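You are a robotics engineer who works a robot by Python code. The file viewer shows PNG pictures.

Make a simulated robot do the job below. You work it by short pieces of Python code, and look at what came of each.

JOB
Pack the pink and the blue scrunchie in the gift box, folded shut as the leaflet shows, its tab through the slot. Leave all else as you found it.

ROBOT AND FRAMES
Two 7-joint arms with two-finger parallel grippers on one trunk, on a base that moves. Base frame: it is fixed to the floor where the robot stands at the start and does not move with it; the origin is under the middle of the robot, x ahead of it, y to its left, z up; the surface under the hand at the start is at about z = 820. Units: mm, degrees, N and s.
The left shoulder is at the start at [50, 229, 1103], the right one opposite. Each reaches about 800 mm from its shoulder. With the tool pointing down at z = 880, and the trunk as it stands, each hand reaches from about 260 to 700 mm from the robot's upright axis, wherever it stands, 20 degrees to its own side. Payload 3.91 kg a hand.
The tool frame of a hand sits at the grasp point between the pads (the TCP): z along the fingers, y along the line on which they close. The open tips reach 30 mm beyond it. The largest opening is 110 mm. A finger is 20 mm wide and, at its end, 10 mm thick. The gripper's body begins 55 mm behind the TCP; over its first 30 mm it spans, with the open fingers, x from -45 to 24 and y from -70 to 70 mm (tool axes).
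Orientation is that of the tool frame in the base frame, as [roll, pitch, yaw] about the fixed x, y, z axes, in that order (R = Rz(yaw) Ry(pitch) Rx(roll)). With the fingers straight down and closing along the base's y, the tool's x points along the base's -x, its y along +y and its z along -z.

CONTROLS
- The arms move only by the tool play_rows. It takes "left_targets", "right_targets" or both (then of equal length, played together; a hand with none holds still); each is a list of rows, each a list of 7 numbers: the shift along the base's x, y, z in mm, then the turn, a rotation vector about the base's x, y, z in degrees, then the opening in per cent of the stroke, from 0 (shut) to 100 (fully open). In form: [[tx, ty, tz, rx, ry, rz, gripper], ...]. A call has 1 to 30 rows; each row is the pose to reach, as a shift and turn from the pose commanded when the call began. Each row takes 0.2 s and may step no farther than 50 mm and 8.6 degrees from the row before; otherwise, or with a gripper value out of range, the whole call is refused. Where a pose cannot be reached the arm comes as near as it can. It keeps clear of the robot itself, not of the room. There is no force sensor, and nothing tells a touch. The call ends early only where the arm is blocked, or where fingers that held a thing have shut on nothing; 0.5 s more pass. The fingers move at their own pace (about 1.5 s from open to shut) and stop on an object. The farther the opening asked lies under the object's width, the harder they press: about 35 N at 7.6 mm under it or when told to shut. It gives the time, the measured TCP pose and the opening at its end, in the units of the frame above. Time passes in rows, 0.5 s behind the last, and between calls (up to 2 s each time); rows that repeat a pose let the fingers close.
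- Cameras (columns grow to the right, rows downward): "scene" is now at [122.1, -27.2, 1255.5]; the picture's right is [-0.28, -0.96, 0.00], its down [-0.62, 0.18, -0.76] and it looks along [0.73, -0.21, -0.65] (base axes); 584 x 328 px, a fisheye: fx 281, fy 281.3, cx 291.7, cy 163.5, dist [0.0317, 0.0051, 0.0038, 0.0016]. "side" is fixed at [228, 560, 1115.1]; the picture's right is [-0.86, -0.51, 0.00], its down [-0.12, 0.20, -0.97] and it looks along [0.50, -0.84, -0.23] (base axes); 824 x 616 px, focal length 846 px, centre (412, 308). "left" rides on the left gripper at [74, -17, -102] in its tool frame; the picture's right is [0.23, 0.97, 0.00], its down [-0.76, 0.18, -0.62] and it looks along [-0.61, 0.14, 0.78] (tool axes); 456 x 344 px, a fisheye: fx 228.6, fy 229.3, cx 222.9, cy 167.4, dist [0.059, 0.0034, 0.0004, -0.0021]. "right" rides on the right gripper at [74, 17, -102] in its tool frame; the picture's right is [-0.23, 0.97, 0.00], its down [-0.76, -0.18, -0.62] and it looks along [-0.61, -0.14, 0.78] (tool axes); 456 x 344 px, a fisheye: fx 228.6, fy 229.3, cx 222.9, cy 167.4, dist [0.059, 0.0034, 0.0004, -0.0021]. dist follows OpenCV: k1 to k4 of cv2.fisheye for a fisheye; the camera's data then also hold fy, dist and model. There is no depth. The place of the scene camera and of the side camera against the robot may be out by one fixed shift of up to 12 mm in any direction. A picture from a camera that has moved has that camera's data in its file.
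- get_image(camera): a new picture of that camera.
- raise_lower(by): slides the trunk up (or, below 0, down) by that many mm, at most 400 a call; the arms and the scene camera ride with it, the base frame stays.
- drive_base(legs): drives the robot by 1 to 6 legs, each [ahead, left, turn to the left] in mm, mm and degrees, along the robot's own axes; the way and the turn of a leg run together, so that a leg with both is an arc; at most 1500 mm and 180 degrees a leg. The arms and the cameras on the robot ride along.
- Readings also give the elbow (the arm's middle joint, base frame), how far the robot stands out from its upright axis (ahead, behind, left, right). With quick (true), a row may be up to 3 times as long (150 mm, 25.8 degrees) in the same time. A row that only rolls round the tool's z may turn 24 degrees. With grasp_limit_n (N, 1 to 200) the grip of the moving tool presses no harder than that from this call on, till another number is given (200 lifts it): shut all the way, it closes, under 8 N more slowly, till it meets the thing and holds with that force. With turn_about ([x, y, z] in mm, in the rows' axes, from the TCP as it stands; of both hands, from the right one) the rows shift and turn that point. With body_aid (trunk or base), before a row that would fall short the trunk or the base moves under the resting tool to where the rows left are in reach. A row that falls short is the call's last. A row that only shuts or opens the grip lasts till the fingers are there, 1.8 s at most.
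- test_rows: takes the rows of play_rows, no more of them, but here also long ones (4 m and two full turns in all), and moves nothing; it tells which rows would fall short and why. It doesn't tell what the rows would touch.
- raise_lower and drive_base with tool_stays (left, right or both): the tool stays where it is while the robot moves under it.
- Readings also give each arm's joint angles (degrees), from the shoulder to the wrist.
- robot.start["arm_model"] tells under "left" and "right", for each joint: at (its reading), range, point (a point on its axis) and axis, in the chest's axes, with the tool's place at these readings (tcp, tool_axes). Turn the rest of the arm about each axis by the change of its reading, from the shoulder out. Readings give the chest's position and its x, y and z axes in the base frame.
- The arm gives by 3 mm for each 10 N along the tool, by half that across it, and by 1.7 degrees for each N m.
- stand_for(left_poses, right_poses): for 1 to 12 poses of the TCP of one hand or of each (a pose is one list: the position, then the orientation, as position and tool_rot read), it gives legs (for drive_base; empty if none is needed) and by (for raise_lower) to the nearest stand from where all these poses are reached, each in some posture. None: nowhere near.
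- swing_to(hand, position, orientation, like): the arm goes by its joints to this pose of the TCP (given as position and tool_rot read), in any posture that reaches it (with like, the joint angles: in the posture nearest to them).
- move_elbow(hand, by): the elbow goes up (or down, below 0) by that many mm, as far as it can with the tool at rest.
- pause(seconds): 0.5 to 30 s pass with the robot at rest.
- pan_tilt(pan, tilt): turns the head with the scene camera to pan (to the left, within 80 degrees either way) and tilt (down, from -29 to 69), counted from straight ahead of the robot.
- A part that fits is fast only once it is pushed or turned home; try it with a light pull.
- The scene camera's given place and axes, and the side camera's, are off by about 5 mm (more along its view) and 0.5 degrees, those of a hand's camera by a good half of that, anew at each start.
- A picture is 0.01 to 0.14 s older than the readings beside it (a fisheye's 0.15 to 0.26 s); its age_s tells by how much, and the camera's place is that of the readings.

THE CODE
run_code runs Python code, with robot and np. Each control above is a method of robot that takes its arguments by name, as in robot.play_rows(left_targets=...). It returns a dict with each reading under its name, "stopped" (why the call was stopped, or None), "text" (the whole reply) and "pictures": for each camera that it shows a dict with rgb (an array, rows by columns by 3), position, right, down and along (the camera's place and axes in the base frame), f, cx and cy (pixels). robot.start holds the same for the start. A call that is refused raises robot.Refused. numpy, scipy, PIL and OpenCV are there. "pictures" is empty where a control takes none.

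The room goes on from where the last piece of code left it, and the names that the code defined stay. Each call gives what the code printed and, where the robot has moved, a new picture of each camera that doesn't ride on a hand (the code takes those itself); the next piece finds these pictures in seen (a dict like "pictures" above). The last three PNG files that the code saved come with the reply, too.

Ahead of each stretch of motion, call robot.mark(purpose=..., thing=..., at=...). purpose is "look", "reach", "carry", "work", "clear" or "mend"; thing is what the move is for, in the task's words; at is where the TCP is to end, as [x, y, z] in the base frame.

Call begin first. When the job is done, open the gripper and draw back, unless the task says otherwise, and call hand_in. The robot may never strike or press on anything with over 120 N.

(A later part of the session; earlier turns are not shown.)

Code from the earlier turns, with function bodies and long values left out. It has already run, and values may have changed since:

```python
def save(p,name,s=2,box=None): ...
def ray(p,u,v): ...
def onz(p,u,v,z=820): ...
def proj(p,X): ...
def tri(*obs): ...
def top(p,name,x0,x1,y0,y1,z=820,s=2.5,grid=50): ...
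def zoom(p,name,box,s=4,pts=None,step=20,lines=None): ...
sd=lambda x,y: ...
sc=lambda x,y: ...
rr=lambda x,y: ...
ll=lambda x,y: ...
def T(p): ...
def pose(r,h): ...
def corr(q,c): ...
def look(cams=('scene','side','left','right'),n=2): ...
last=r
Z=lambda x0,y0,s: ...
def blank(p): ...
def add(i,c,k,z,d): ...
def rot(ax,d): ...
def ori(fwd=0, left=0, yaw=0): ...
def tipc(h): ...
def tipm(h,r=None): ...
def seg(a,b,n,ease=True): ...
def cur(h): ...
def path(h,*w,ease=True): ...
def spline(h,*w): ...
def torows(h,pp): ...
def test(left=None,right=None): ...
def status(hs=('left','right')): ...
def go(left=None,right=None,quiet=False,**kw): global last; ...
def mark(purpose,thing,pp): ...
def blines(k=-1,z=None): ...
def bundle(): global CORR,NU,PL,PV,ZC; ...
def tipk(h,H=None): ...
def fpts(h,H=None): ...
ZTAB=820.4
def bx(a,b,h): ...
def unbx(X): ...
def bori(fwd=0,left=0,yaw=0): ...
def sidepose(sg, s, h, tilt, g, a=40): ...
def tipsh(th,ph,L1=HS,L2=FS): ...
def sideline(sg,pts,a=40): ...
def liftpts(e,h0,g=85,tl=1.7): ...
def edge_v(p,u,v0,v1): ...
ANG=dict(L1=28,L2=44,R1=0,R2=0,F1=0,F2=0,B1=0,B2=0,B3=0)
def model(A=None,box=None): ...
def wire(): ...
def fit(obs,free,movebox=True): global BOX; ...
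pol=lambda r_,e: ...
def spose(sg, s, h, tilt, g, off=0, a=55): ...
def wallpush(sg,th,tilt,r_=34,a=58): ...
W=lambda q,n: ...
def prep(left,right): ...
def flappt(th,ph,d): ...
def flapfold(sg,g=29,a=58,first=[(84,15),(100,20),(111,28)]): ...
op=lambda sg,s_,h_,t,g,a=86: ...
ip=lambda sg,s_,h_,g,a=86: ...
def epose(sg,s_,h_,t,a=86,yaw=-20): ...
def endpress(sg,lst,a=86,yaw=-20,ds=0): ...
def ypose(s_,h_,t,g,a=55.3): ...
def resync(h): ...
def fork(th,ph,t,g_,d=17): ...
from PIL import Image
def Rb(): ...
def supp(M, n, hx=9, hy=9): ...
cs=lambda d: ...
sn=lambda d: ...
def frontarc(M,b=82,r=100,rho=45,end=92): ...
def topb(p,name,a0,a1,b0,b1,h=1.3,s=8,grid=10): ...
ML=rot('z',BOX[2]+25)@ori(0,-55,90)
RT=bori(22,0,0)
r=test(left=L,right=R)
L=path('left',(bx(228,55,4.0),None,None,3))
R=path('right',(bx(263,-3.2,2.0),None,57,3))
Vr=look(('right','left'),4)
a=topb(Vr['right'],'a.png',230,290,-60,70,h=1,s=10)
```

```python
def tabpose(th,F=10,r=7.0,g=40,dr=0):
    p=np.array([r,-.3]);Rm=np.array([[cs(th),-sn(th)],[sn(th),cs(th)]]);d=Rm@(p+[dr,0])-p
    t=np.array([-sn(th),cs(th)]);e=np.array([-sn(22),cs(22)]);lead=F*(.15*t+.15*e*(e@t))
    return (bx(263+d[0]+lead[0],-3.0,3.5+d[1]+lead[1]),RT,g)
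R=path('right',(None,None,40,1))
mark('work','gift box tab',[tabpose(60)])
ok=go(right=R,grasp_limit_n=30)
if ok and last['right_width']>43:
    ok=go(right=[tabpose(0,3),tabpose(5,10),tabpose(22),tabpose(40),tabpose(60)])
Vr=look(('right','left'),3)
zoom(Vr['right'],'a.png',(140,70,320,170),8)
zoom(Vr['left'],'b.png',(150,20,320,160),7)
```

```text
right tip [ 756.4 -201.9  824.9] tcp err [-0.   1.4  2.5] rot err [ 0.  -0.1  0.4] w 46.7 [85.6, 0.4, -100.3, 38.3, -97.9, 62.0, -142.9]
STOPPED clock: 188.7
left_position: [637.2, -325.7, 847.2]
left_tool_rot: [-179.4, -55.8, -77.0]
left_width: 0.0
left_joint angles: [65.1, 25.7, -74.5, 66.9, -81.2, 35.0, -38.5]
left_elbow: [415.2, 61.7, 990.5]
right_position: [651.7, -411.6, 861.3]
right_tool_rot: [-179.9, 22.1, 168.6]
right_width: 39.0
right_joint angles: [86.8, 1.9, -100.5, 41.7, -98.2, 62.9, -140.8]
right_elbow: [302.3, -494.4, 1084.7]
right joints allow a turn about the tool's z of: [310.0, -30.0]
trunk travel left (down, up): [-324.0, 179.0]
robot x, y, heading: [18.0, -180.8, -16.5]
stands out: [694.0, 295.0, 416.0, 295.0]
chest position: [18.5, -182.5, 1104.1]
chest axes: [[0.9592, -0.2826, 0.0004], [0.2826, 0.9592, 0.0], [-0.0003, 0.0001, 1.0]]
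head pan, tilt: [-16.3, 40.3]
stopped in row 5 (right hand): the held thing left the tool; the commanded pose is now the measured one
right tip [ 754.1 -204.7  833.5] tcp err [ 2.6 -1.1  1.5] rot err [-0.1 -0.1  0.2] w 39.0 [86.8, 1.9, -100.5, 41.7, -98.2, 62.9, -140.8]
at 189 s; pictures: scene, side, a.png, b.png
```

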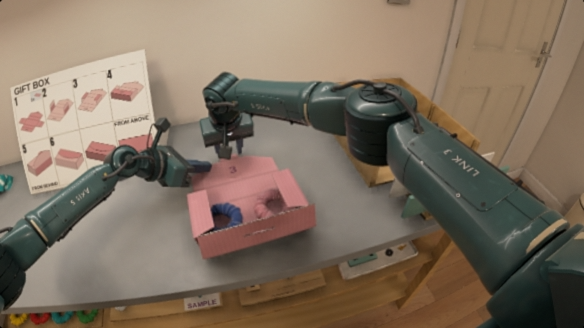

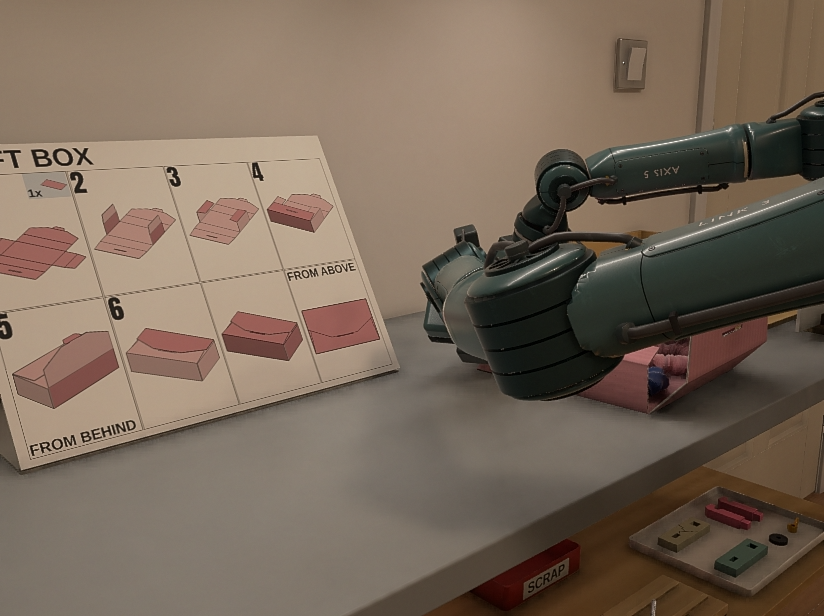

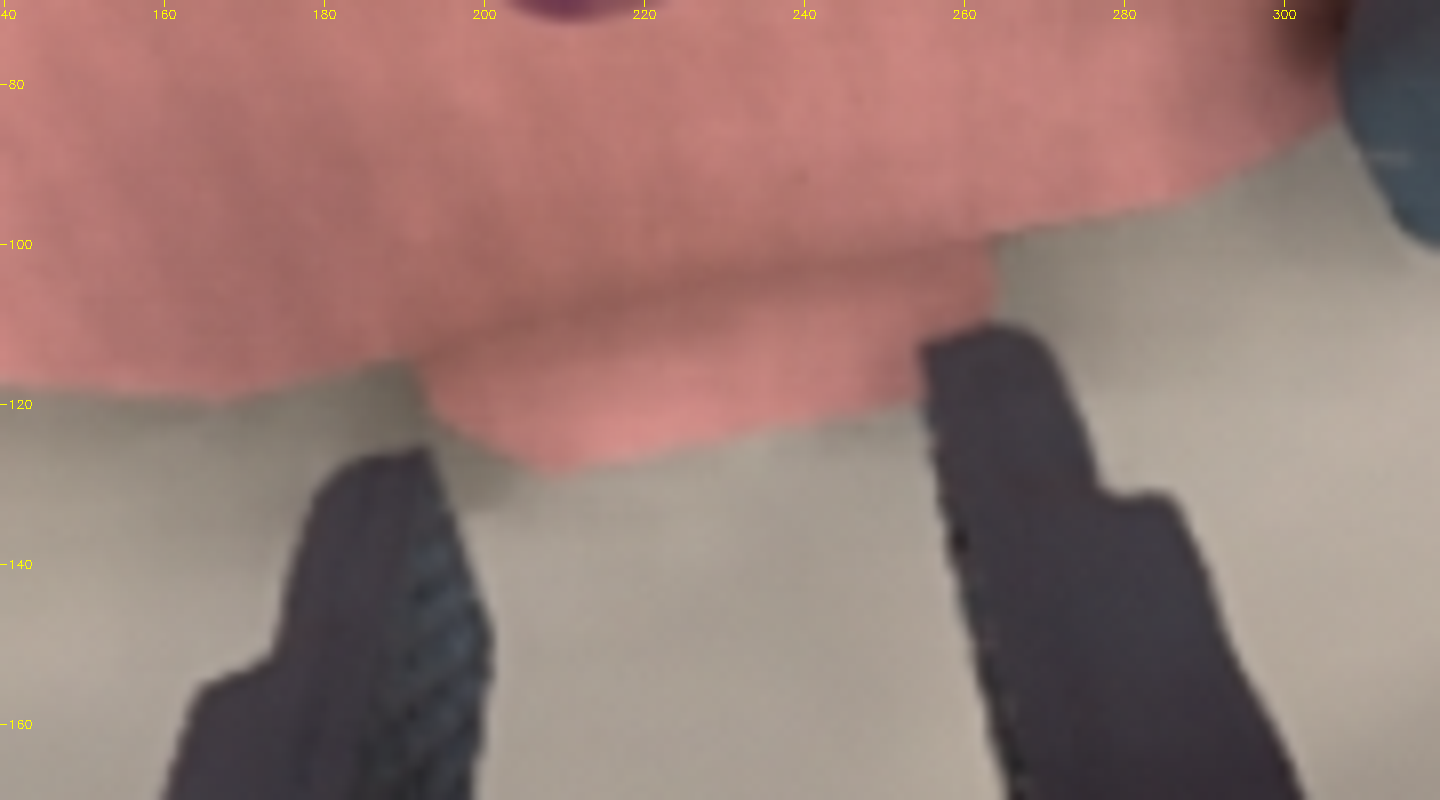

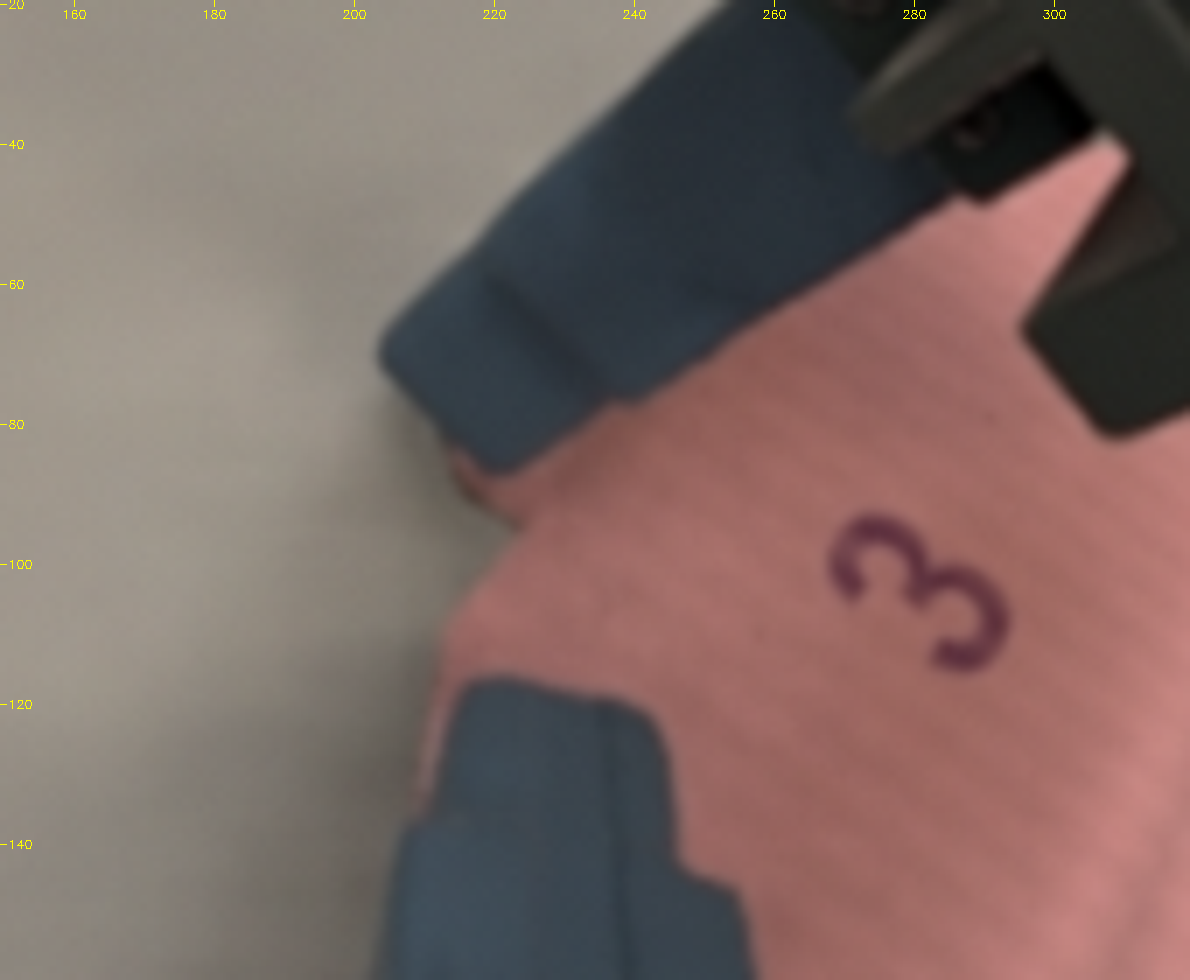

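```python
V=look(n=5);resync('left');resync('right');status()
a=topb(V['right'],'a.png',230,290,-60,70,h=1,s=10)
zoom(V['scene'],'b.png',(150,110,340,270),6,lines=wire())
zoom(V['left'],'c.png',(0,0,456,344),2.5,lines=wire())
print(unbx(tipk('right')[0]),unbx(tipk('left')[0]),unbx(tipc('left')),unbx(tipc('right')))
```

```text
left tip [ 716.7 -149.   830.3] tcp err [-0.3 -0.4 -0.8] rot err [ 0.1 -0.1  0. ] w 0.0 [65.1, 25.7, -74.5, 66.9, -81.2, 35.0, -38.5]
right tip [ 754.1 -204.7  833.5] tcp err [ 0.2 -0.2  1.1] rot err [ 0.  -0.   0.1] w 39.0 [86.8, 1.9, -100.5, 41.7, -98.2, 62.9, -140.8]
[260.16124647  -3.92811979  10.95113379] [229.04247284  55.15805982  11.47063645] [228.74187684  54.83463551  10.7044927 ] [260.37531587  -4.1160509   12.02763931]
at 189 s; pictures: a.png, b.png, c.png
```

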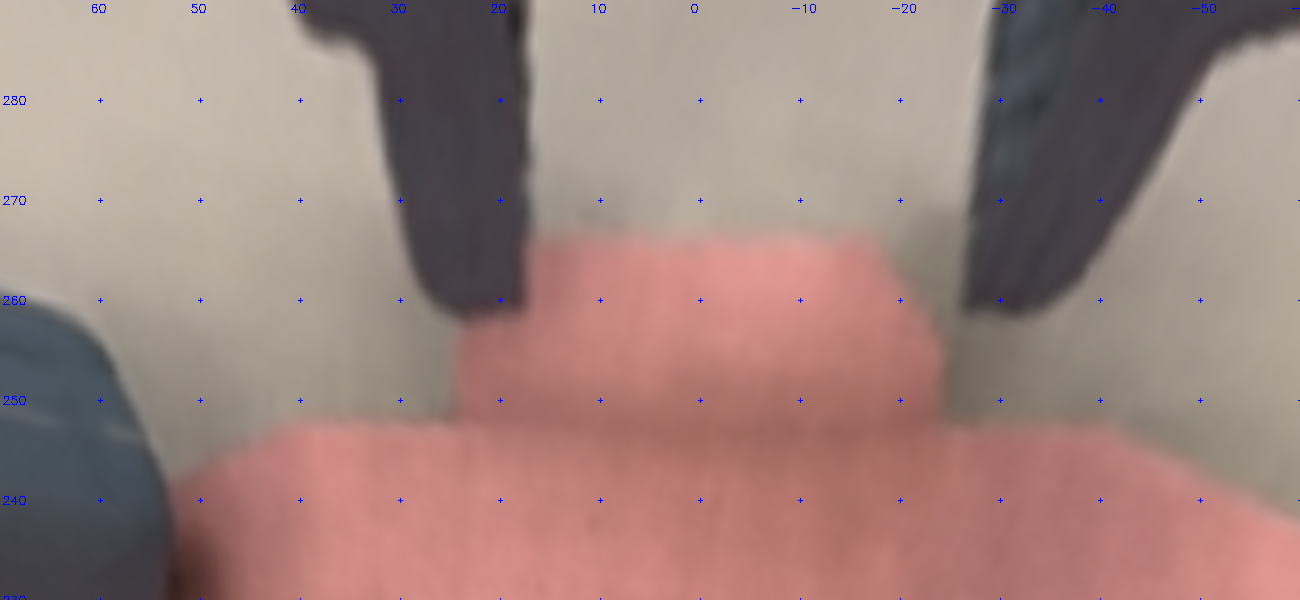

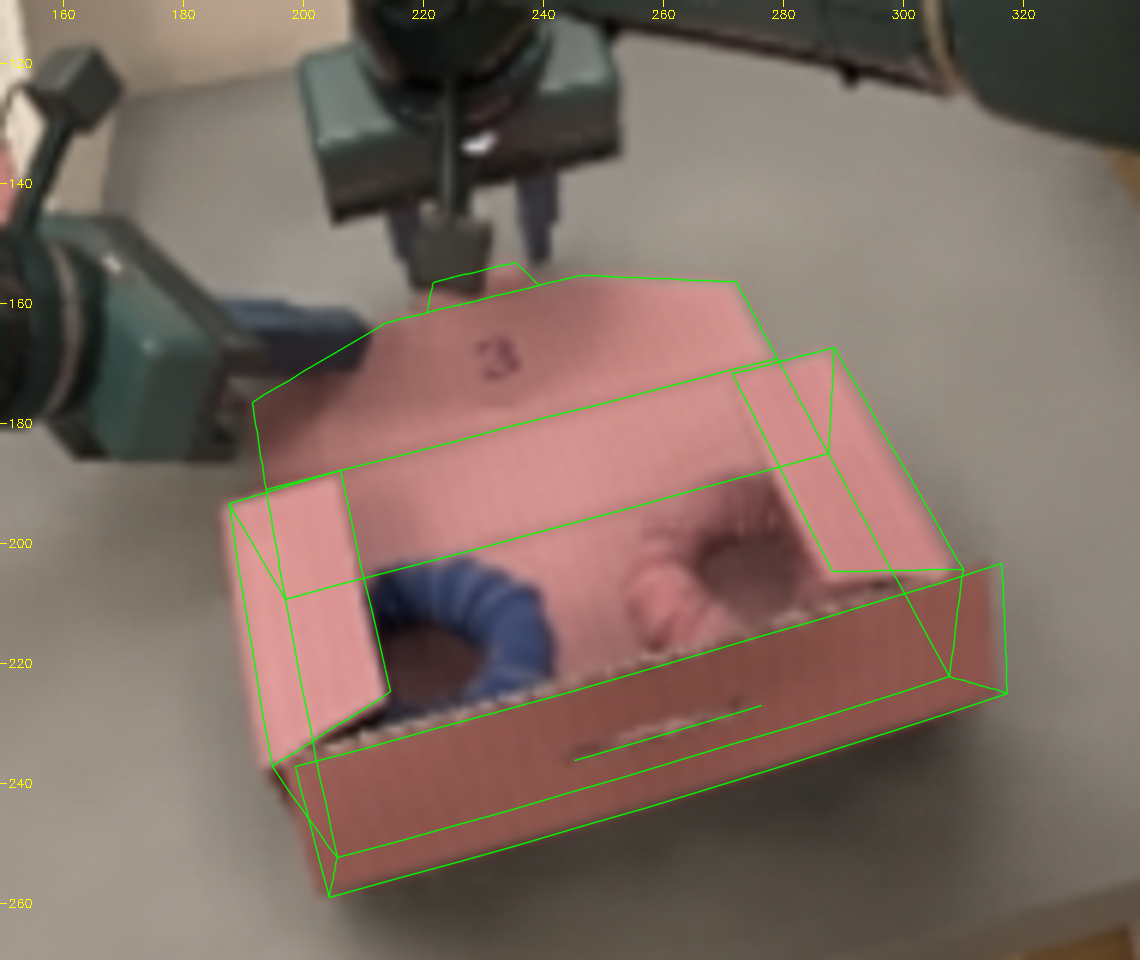

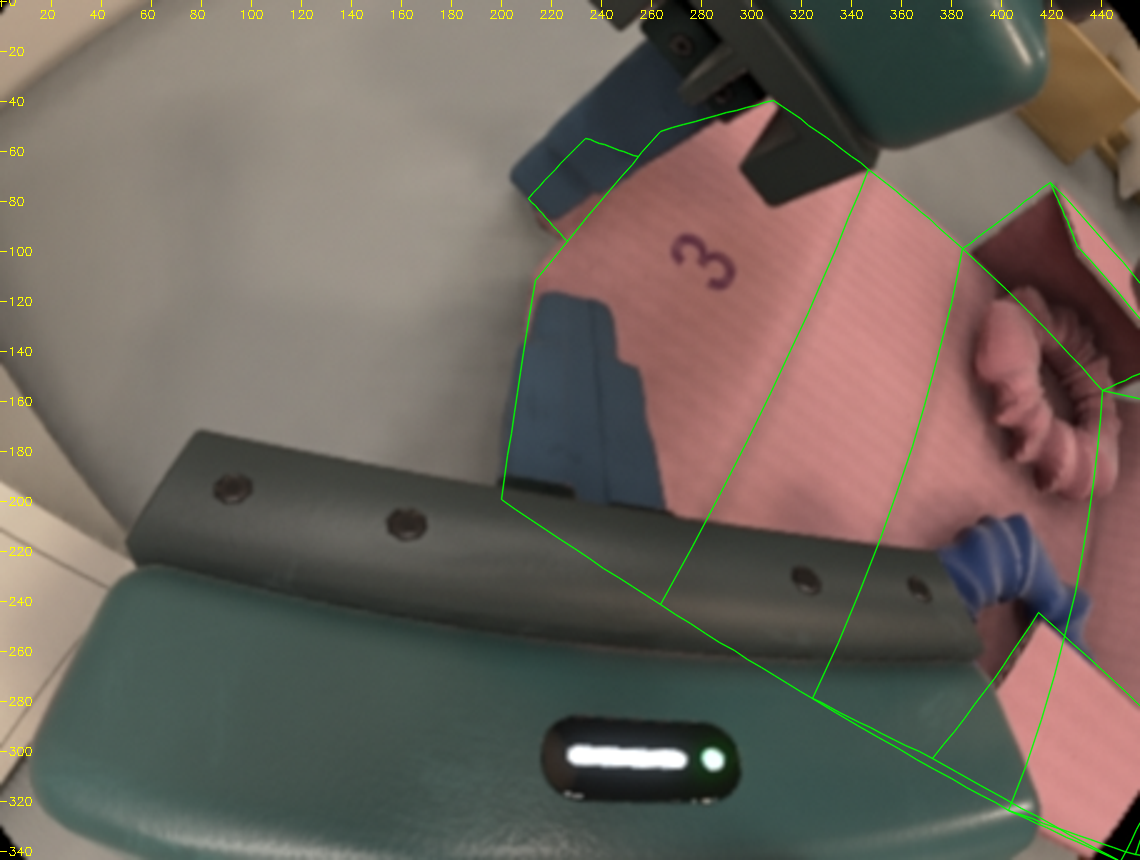

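```python
L=spline('left',(bx(226,66,18),ML,None,2),(bx(207,118,15),None,None,3))
R=path('right',(bx(261.5,-0.8,11),RT,58,3),(bx(261.5,-0.8,2.0),RT,58,2))
mark('mend','gift box tab',R)
ok=go(left=L,right=R)
Vr=look(('right','left'),4)
a=topb(Vr['right'],'a.png',230,290,-60,70,h=1,s=10)
zoom(Vr['left'],'c.png',(0,0,456,344),2.5,lines=wire())
print(unbx(tipk('right')[0]),unbx(tipk('left')[0]))
```

```text
left tip [690.9 -89.6 836. ] tcp err [ 1.3 -1.9  0.7] rot err [ 0.3  0.1 -0. ] w 0.0 [63.4, 36.8, -73.2, 77.0, -79.6, 37.0, -39.0]
right tip [ 754.6 -198.1  824. ] tcp err [-0.2  2.9  1.6] rot err [ 0.  -0.2  0.2] w 57.9 [85.7, 0.5, -100.5, 39.4, -98.3, 62.1, -141.5]
[260.31518165   0.50582416   3.53680648] [208.27752186 116.65392403  15.45363177]
at 190 s; pictures: scene, side, a.png, c.png
```

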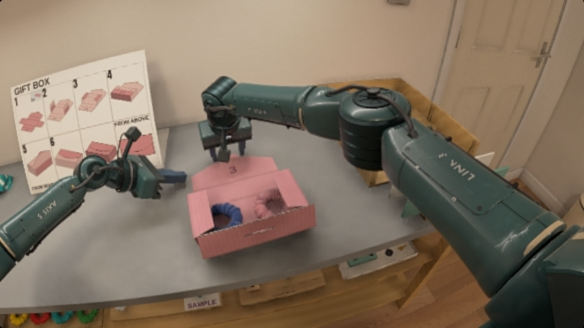

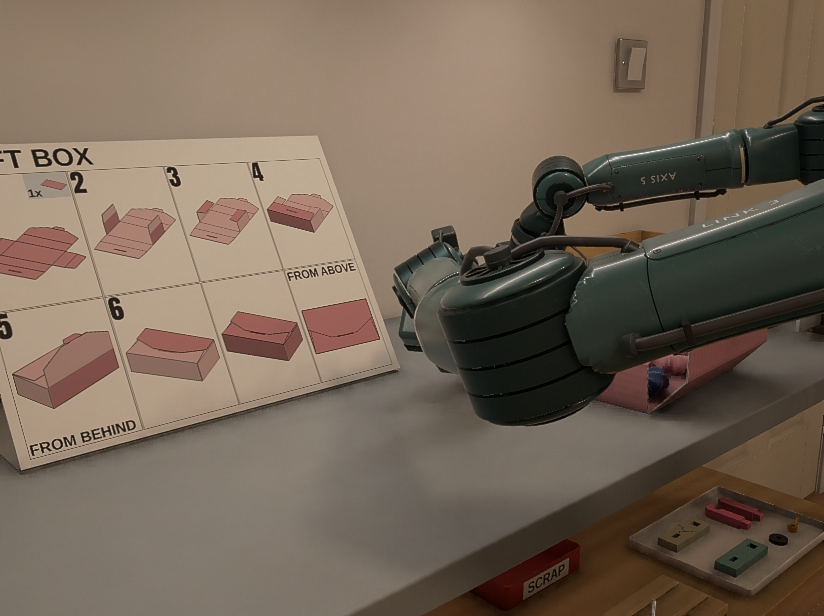

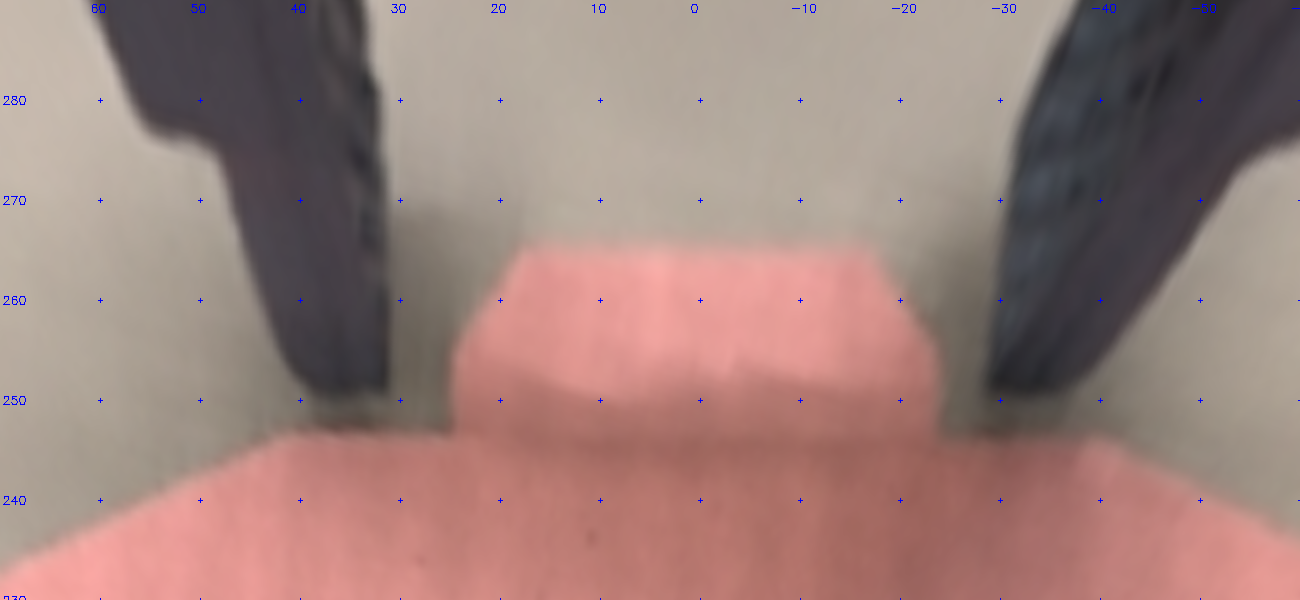

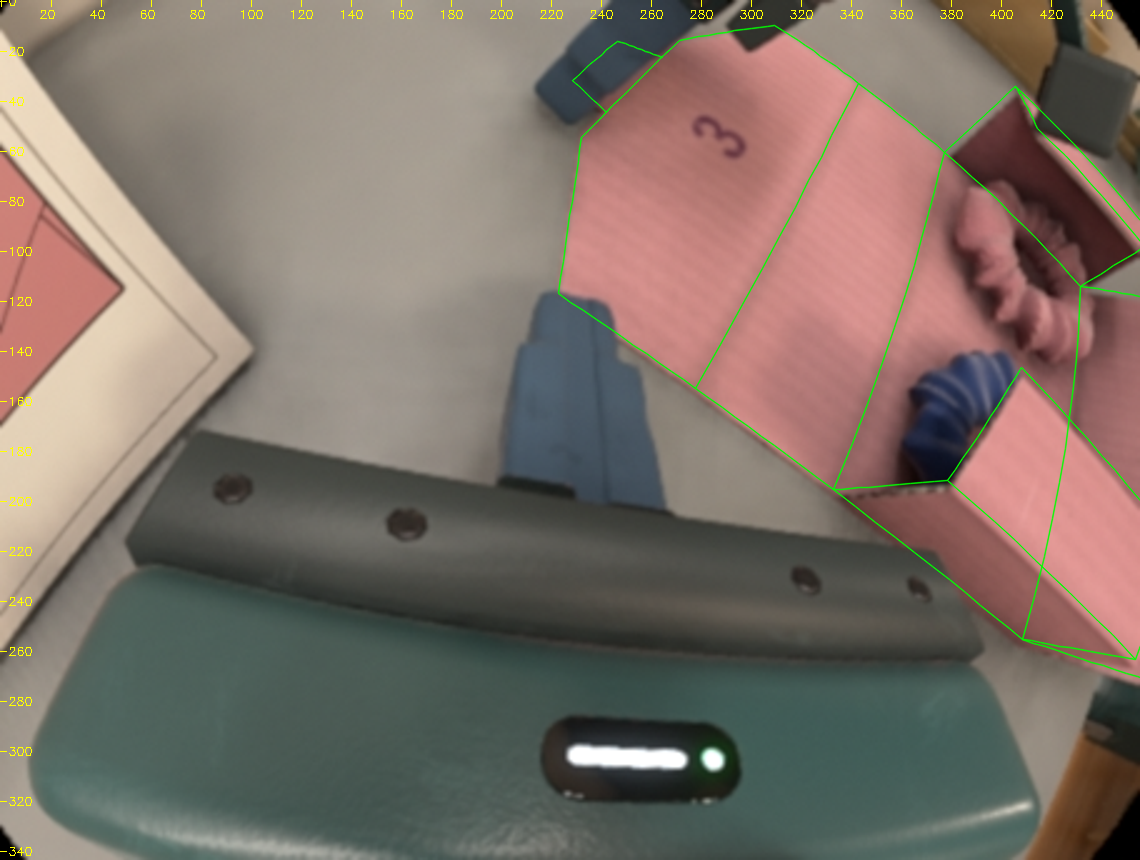

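```python
R=path('right',(None,None,42,1))
ok=go(right=R,grasp_limit_n=8)
if ok and last['right_width']>44:
    R=path('right',(bx(258,-0.8,46),None,None,4))
    L=path('left',(bx(203,117,11),None,None,4),(bx(208,92,11),None,None,3))
    mark('mend','gift box tab',R)
    ok=go(left=L,right=R)
V=look()
zoom(V['right'],'a.png',(0,0,456,344),2.5)
zoom(V['scene'],'b.png',(130,90,340,270),5)
zoom(V['left'],'c.png',(0,0,456,344),2.5)
```

```text
right tip [ 754.3 -198.7  824. ] tcp err [-0.4  2.3  1.6] rot err [ 0.1 -0.2  0. ] w 47.0 [85.8, 0.7, -100.6, 39.8, -98.4, 62.0, -141.2]
left tip [ 693.9 -114.2  830.9] tcp err [ 1.  -0.8 -0.3] rot err [ 0.4  0.2 -0. ] w 0.0 [63.9, 33.4, -74.6, 75.4, -82.0, 35.6, -36.3]
right tip [ 751.7 -200.6  865.9] tcp err [ 0.4  0.8 -0.5] rot err [ 0.  -0.2 -0. ] w 47.0 [90.2, 2.7, -99.5, 44.3, -97.3, 66.1, -139.9]
at 193 s; pictures: scene, side, a.png, b.png, c.png
```

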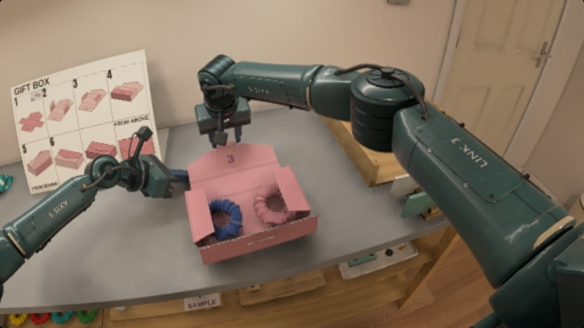

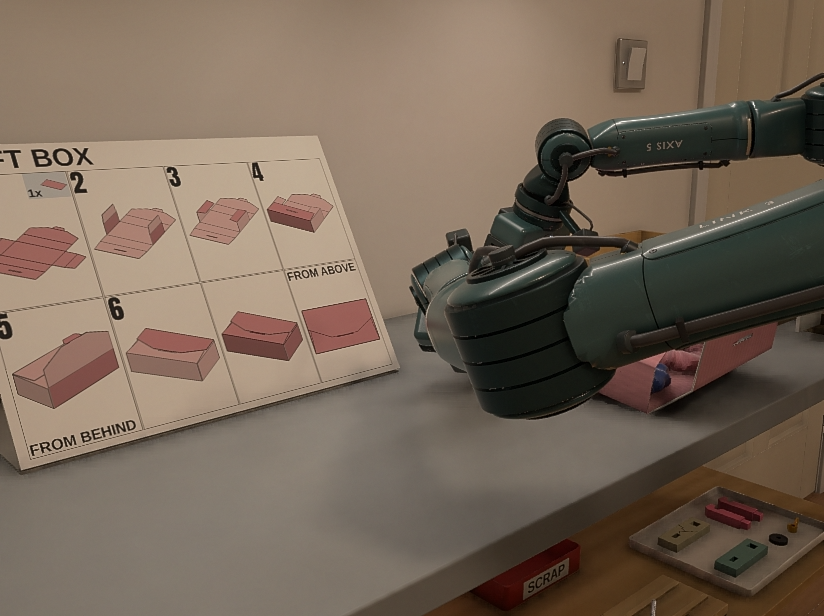

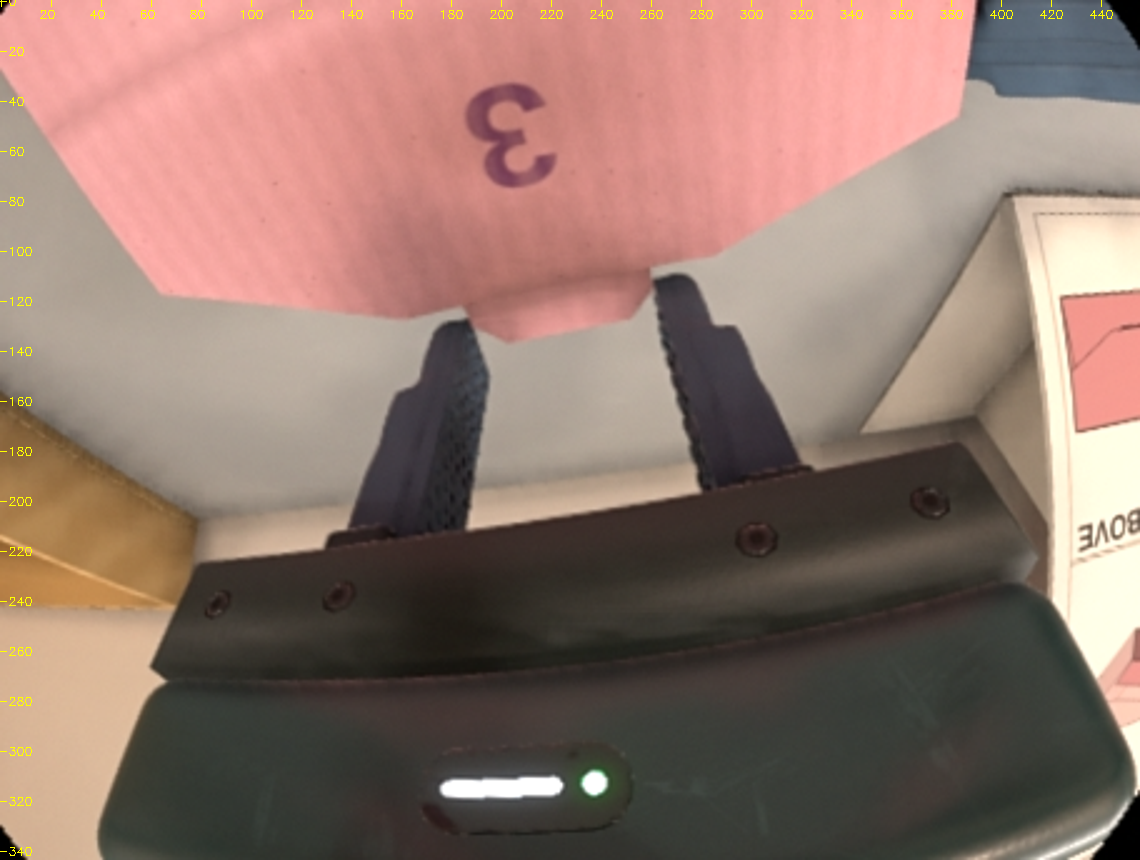

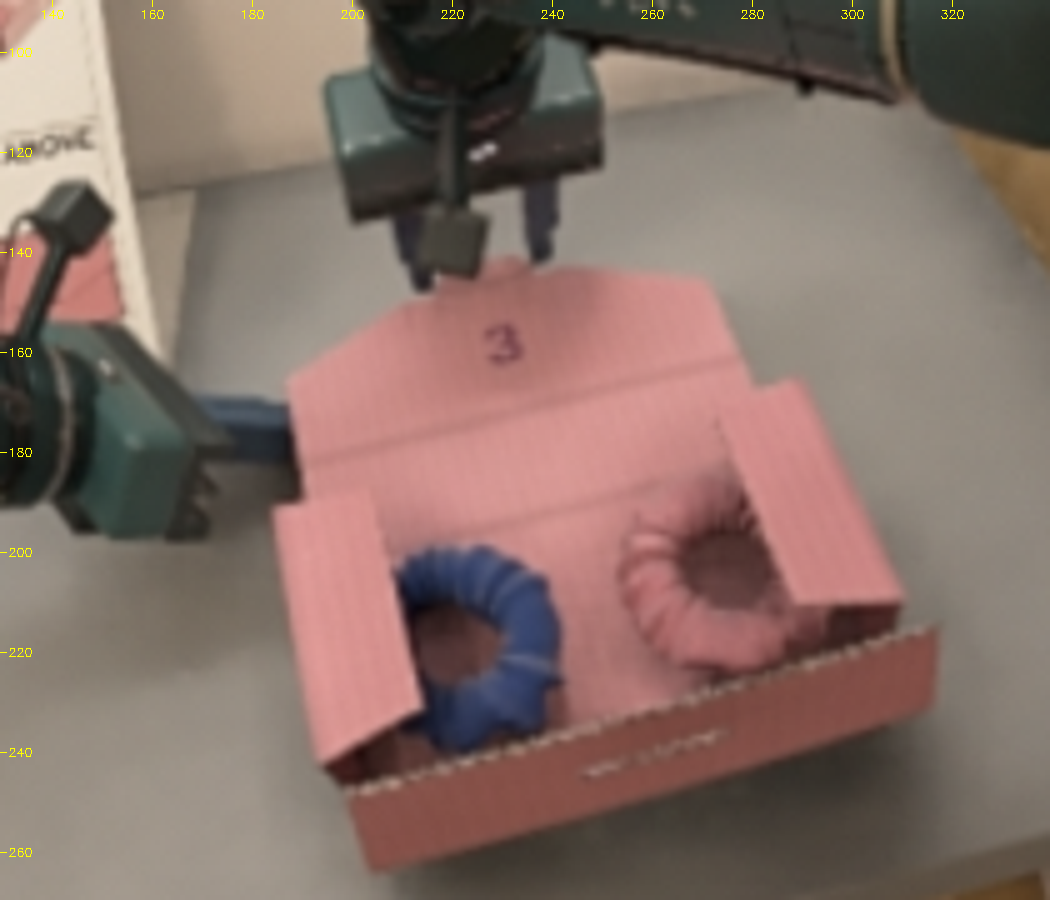

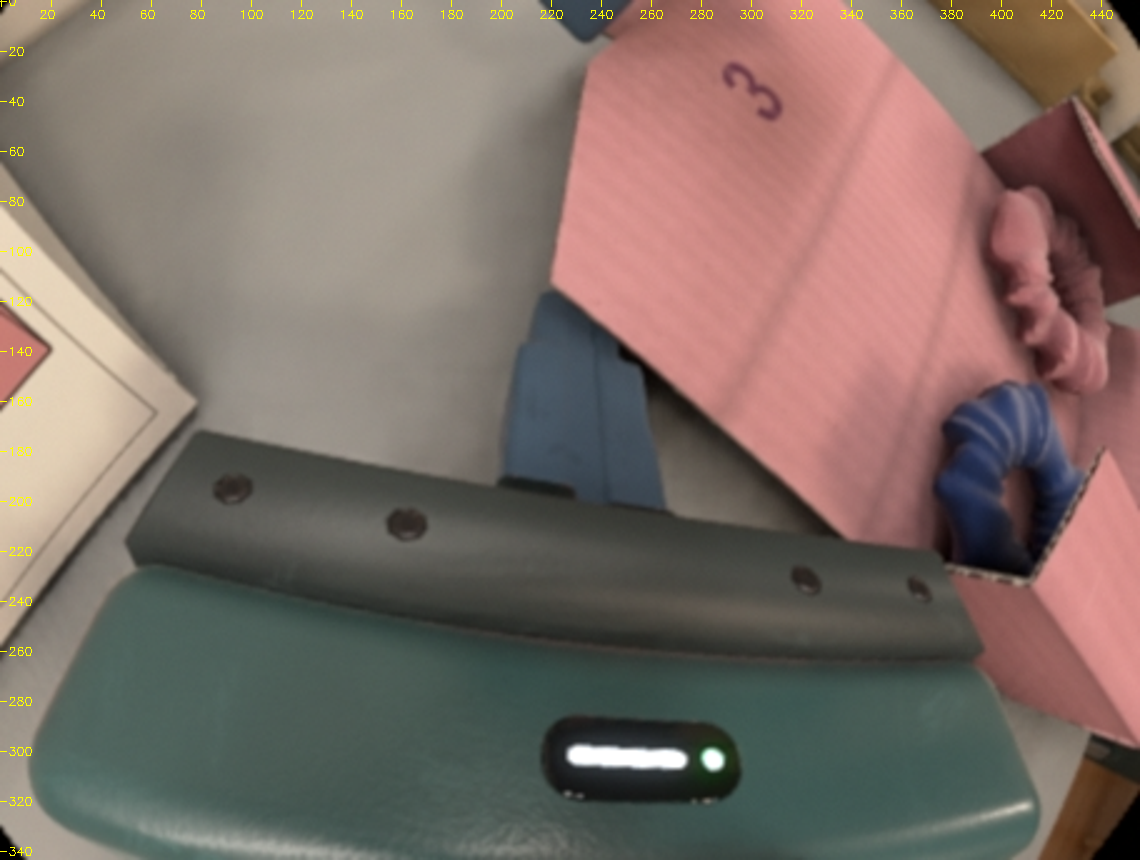

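```python
R=path('right',(bx(259.5,-0.5,35.5),None,None,2),(None,None,53,1),(bx(261.5,-0.5,30.5),None,None,2))
mark('mend','gift box tab',R)
ok=go(right=R)
V=look(n=4)
zoom(V['right'],'a.png',(140,70,320,170),8,pts=fpts('right'))
zoom(V['scene'],'b.png',(130,90,340,270),5)
zoom(V['left'],'c.png',(150,0,330,170),6,pts=fpts('right'))
```

```text
right tip [ 755.6 -197.3  850.9] tcp err [ 0.9  3.4 -0. ] rot err [ 0.1 -0.2  0.1] w 53.2 [88.4, 1.4, -99.8, 41.5, -97.5, 64.5, -141.1]
at 195 s; pictures: scene, side, a.png, b.png, c.png
```

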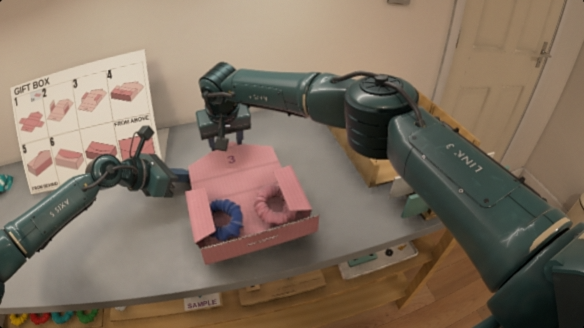

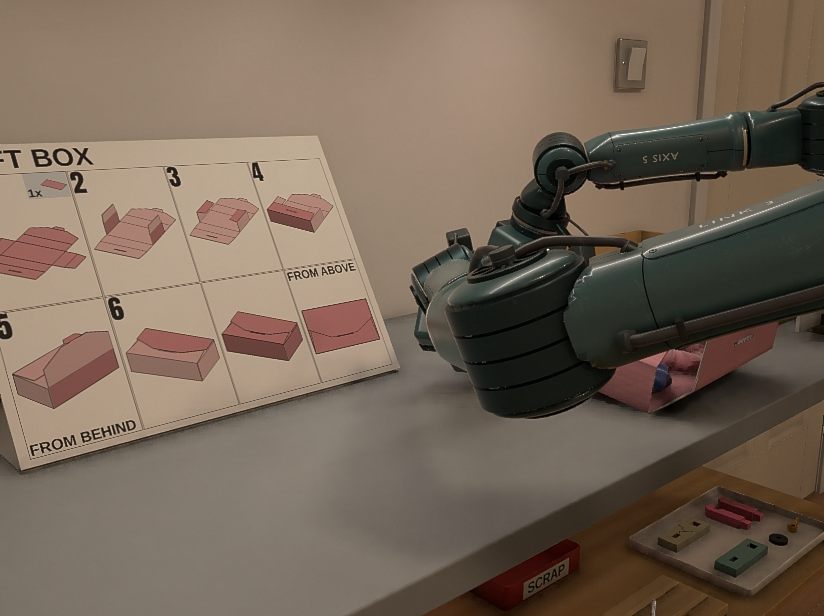

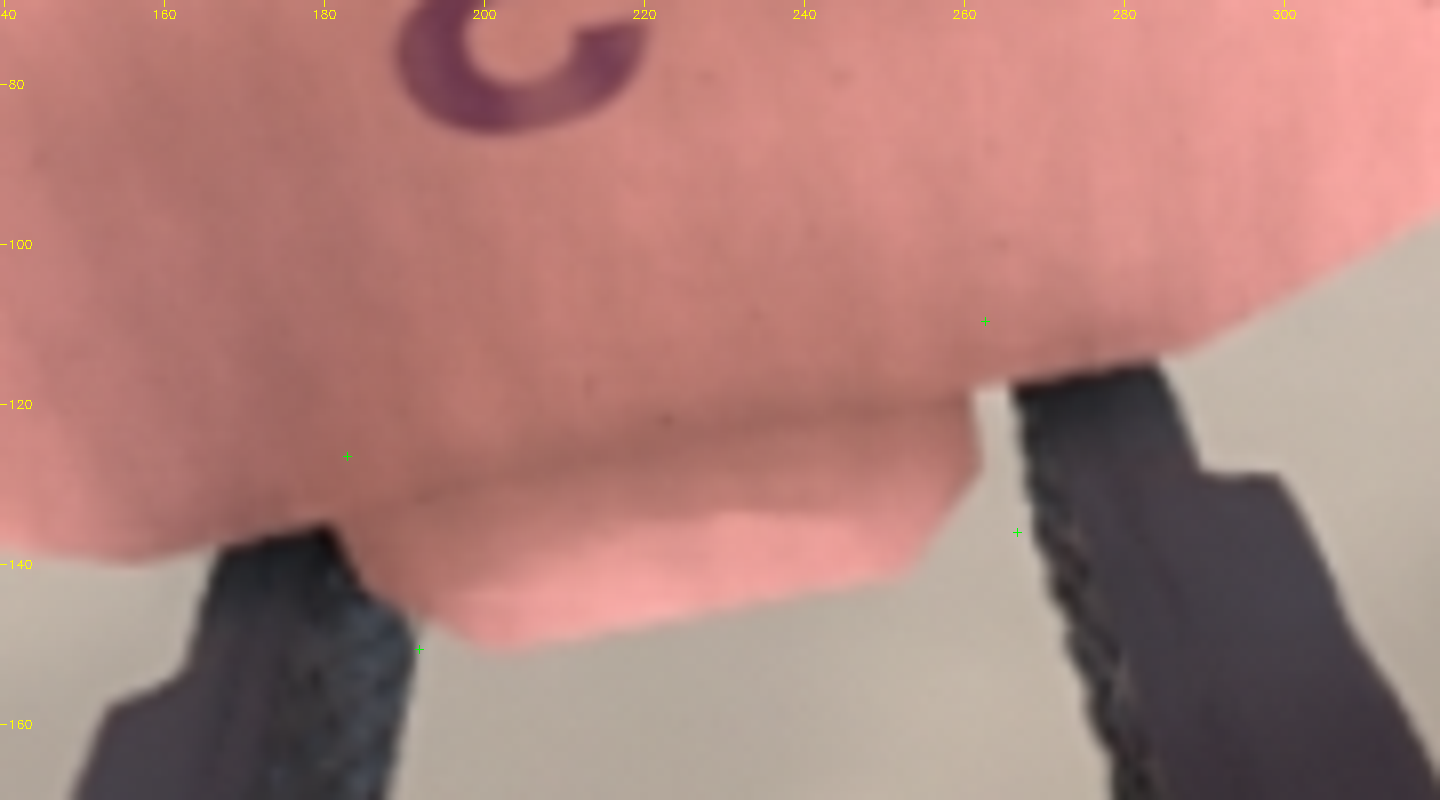

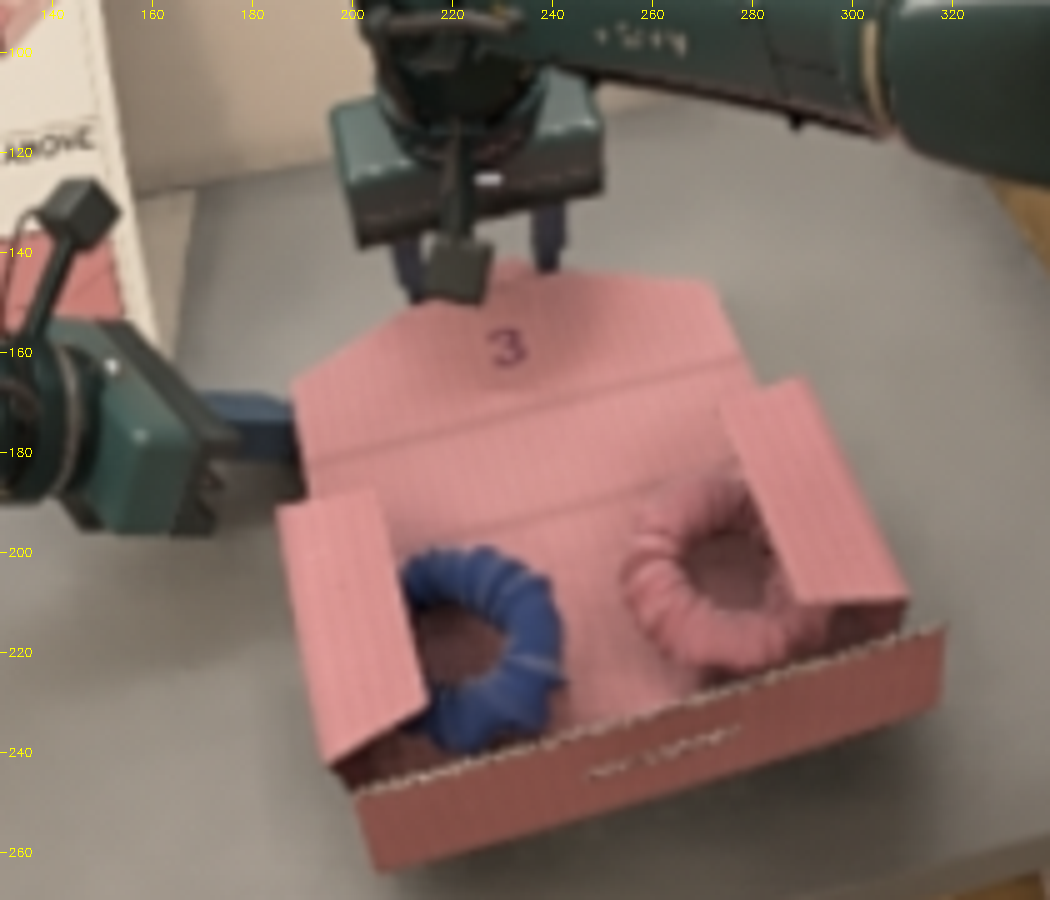

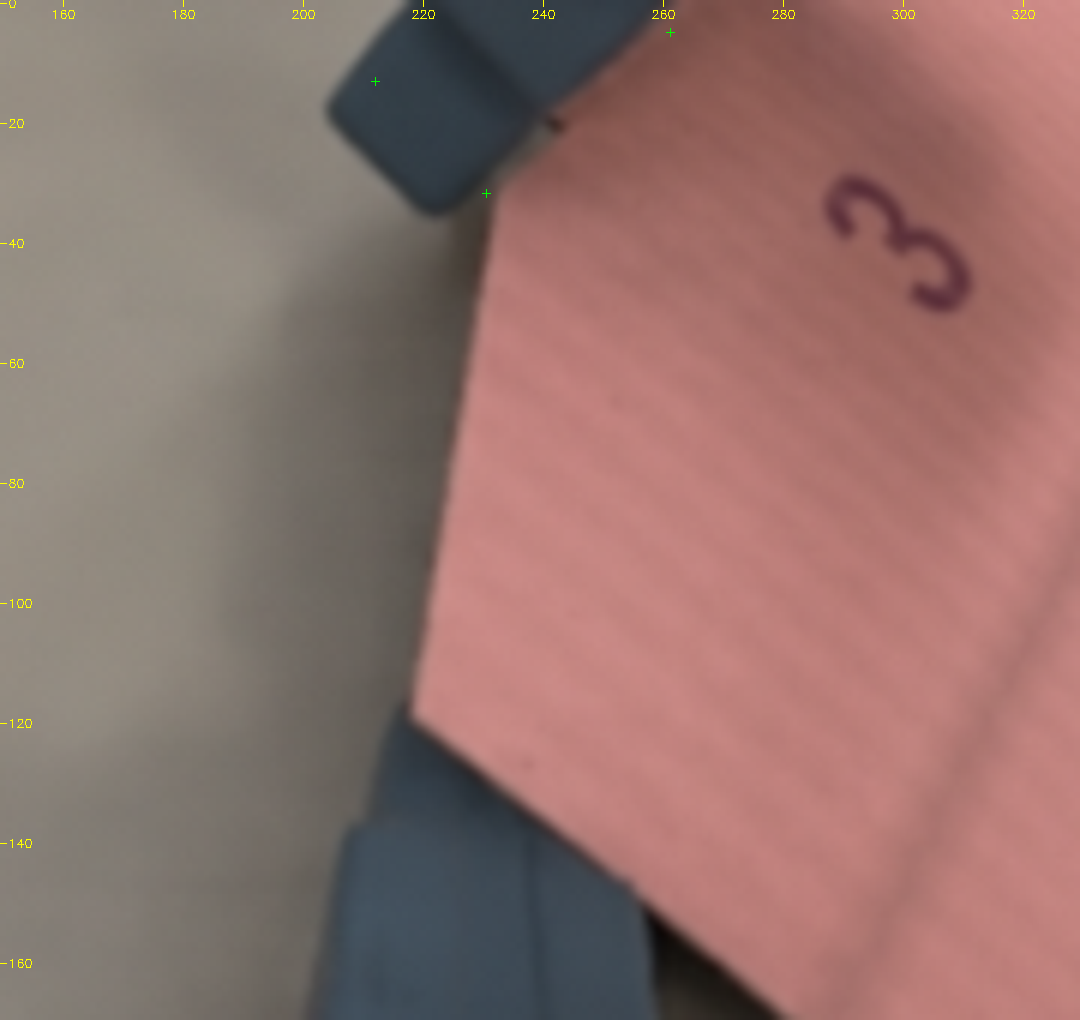

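```python
zr=Z(140,70,8);zl=Z(150,0,6)
print([unbx(p).round(1) for p in fpts('right')],unbx(tipk('right')[0]))
for h in (32,34,36,38,40):
    P=[unbx(onz(V['right'],*zr(*xy),ZTAB+h)) for xy in [(972,388),(330,524),(980,467),(362,588),(905,575),(497,655),(1205,345),(140,567)]]
    Q=[unbx(onz(V['left'],*zl(*xy),ZTAB+h)) for xy in [(563,128),(497,190)]]
    print(h,np.round(P,1)[:,:2].tolist(),round(P[0][1]-P[1][1],1),round(P[6][1]-P[7][1],1),np.round(Q,1)[:,:2].tolist())
```

```text
[array([269.9, -24.7,  35.1]), array([269.9,  28.5,  35. ]), array([251.4, -24.7,  27.5]), array([251.3,  28.5,  27.5])] [260.64617979   1.92663605  31.26179668]
32 [[253.8, 26.4], [254.2, -27.1], [263.9, 26.3], [263.5, -27.7], [277.3, 18.5], [277.5, -19.6], [253.7, 45.3], [254.1, -44.6]] 53.6 90.0 [[249.0, 14.9], [248.7, 32.1]]
34 [[251.4, 26.3], [251.8, -26.2], [261.4, 26.1], [261.0, -26.8], [274.5, 18.5], [274.7, -18.8], [251.3, 44.8], [251.7, -43.3]] 52.4 88.1 [[248.1, 17.4], [247.8, 34.3]]
36 [[249.0, 26.1], [249.5, -25.2], [258.8, 26.0], [258.4, -25.8], [271.6, 18.5], [271.8, -18.0], [249.0, 44.2], [249.4, -42.0]] 51.3 86.2 [[247.3, 20.0], [247.0, 36.6]]
38 [[246.7, 25.9], [247.1, -24.3], [256.2, 25.8], [255.8, -24.9], [268.8, 18.5], [269.0, -17.3], [246.6, 43.6], [247.0, -40.7]] 50.2 84.3 [[246.4, 22.5], [246.1, 38.8]]
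40 [[244.3, 25.7], [244.7, -23.3], [253.6, 25.6], [253.3, -23.9], [265.9, 18.5], [266.1, -16.5], [244.3, 43.0], [244.7, -39.3]] 49.1 82.4 [[245.5, 25.0], [245.3, 41.1]]
at 195 s; pictures: none, as the robot has not moved
```

```python
R=path('right',(bx(261,-1.5,38.3),None,None,2),(None,None,41,1))
mark('reach','gift box tab',R)
ok=go(right=R,grasp_limit_n=22)
if ok and last['right_width']>44:
    L=spline('left',(bx(203,117,14),None,None,2),(bx(205,118,30),None,None,2),(bx(218,88,29),None,None,2),(bx(229,56,19),None,None,3))
    R=[cur('right')]*2+path('right',(bx(264,-1.5,4),None,None,4))
    mark('reach','gift box lid',L)
    ok=go(left=L,right=R)
V=look(n=4)
zoom(V['right'],'a.png',(140,50,360,170),7,pts=fpts('right'))
zoom(V['left'],'c.png',(150,0,330,170),6,pts=fpts('right'))
print([unbx(p).round(1) for p in fpts('right')],unbx(tipk('right')[0]))
```

```text
right tip [ 753.6 -200.3  857.6] tcp err [-0.7  1.5 -1.1] rot err [ 0.  -0.1  0.1] w 47.0 [89.3, 2.2, -99.5, 42.7, -97.3, 65.3, -140.8]
left tip [ 718.7 -148.6  836.5] tcp err [ 1.6 -1.2 -2.7] rot err [ 0.4  0.2 -0. ] w 0.0 [66.1, 25.6, -74.4, 67.0, -82.5, 36.8, -36.5]
right tip [ 756.3 -199.9  823.2] tcp err [-0.9  1.6 -1.2] rot err [ 0.1 -0.1  0.1] w 47.0 [85.6, 0.2, -100.3, 38.3, -98.1, 62.1, -142.4]
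[array([273.7, -24.2,   8.1]), array([273.7,  22.8,   8.1]), array([255.2, -24.2,   0.6]), array([255.2,  22.8,   0.5])] [264.46121241  -0.72833477   4.31347378]
at 198 s; pictures: scene, side, a.png, c.png
```

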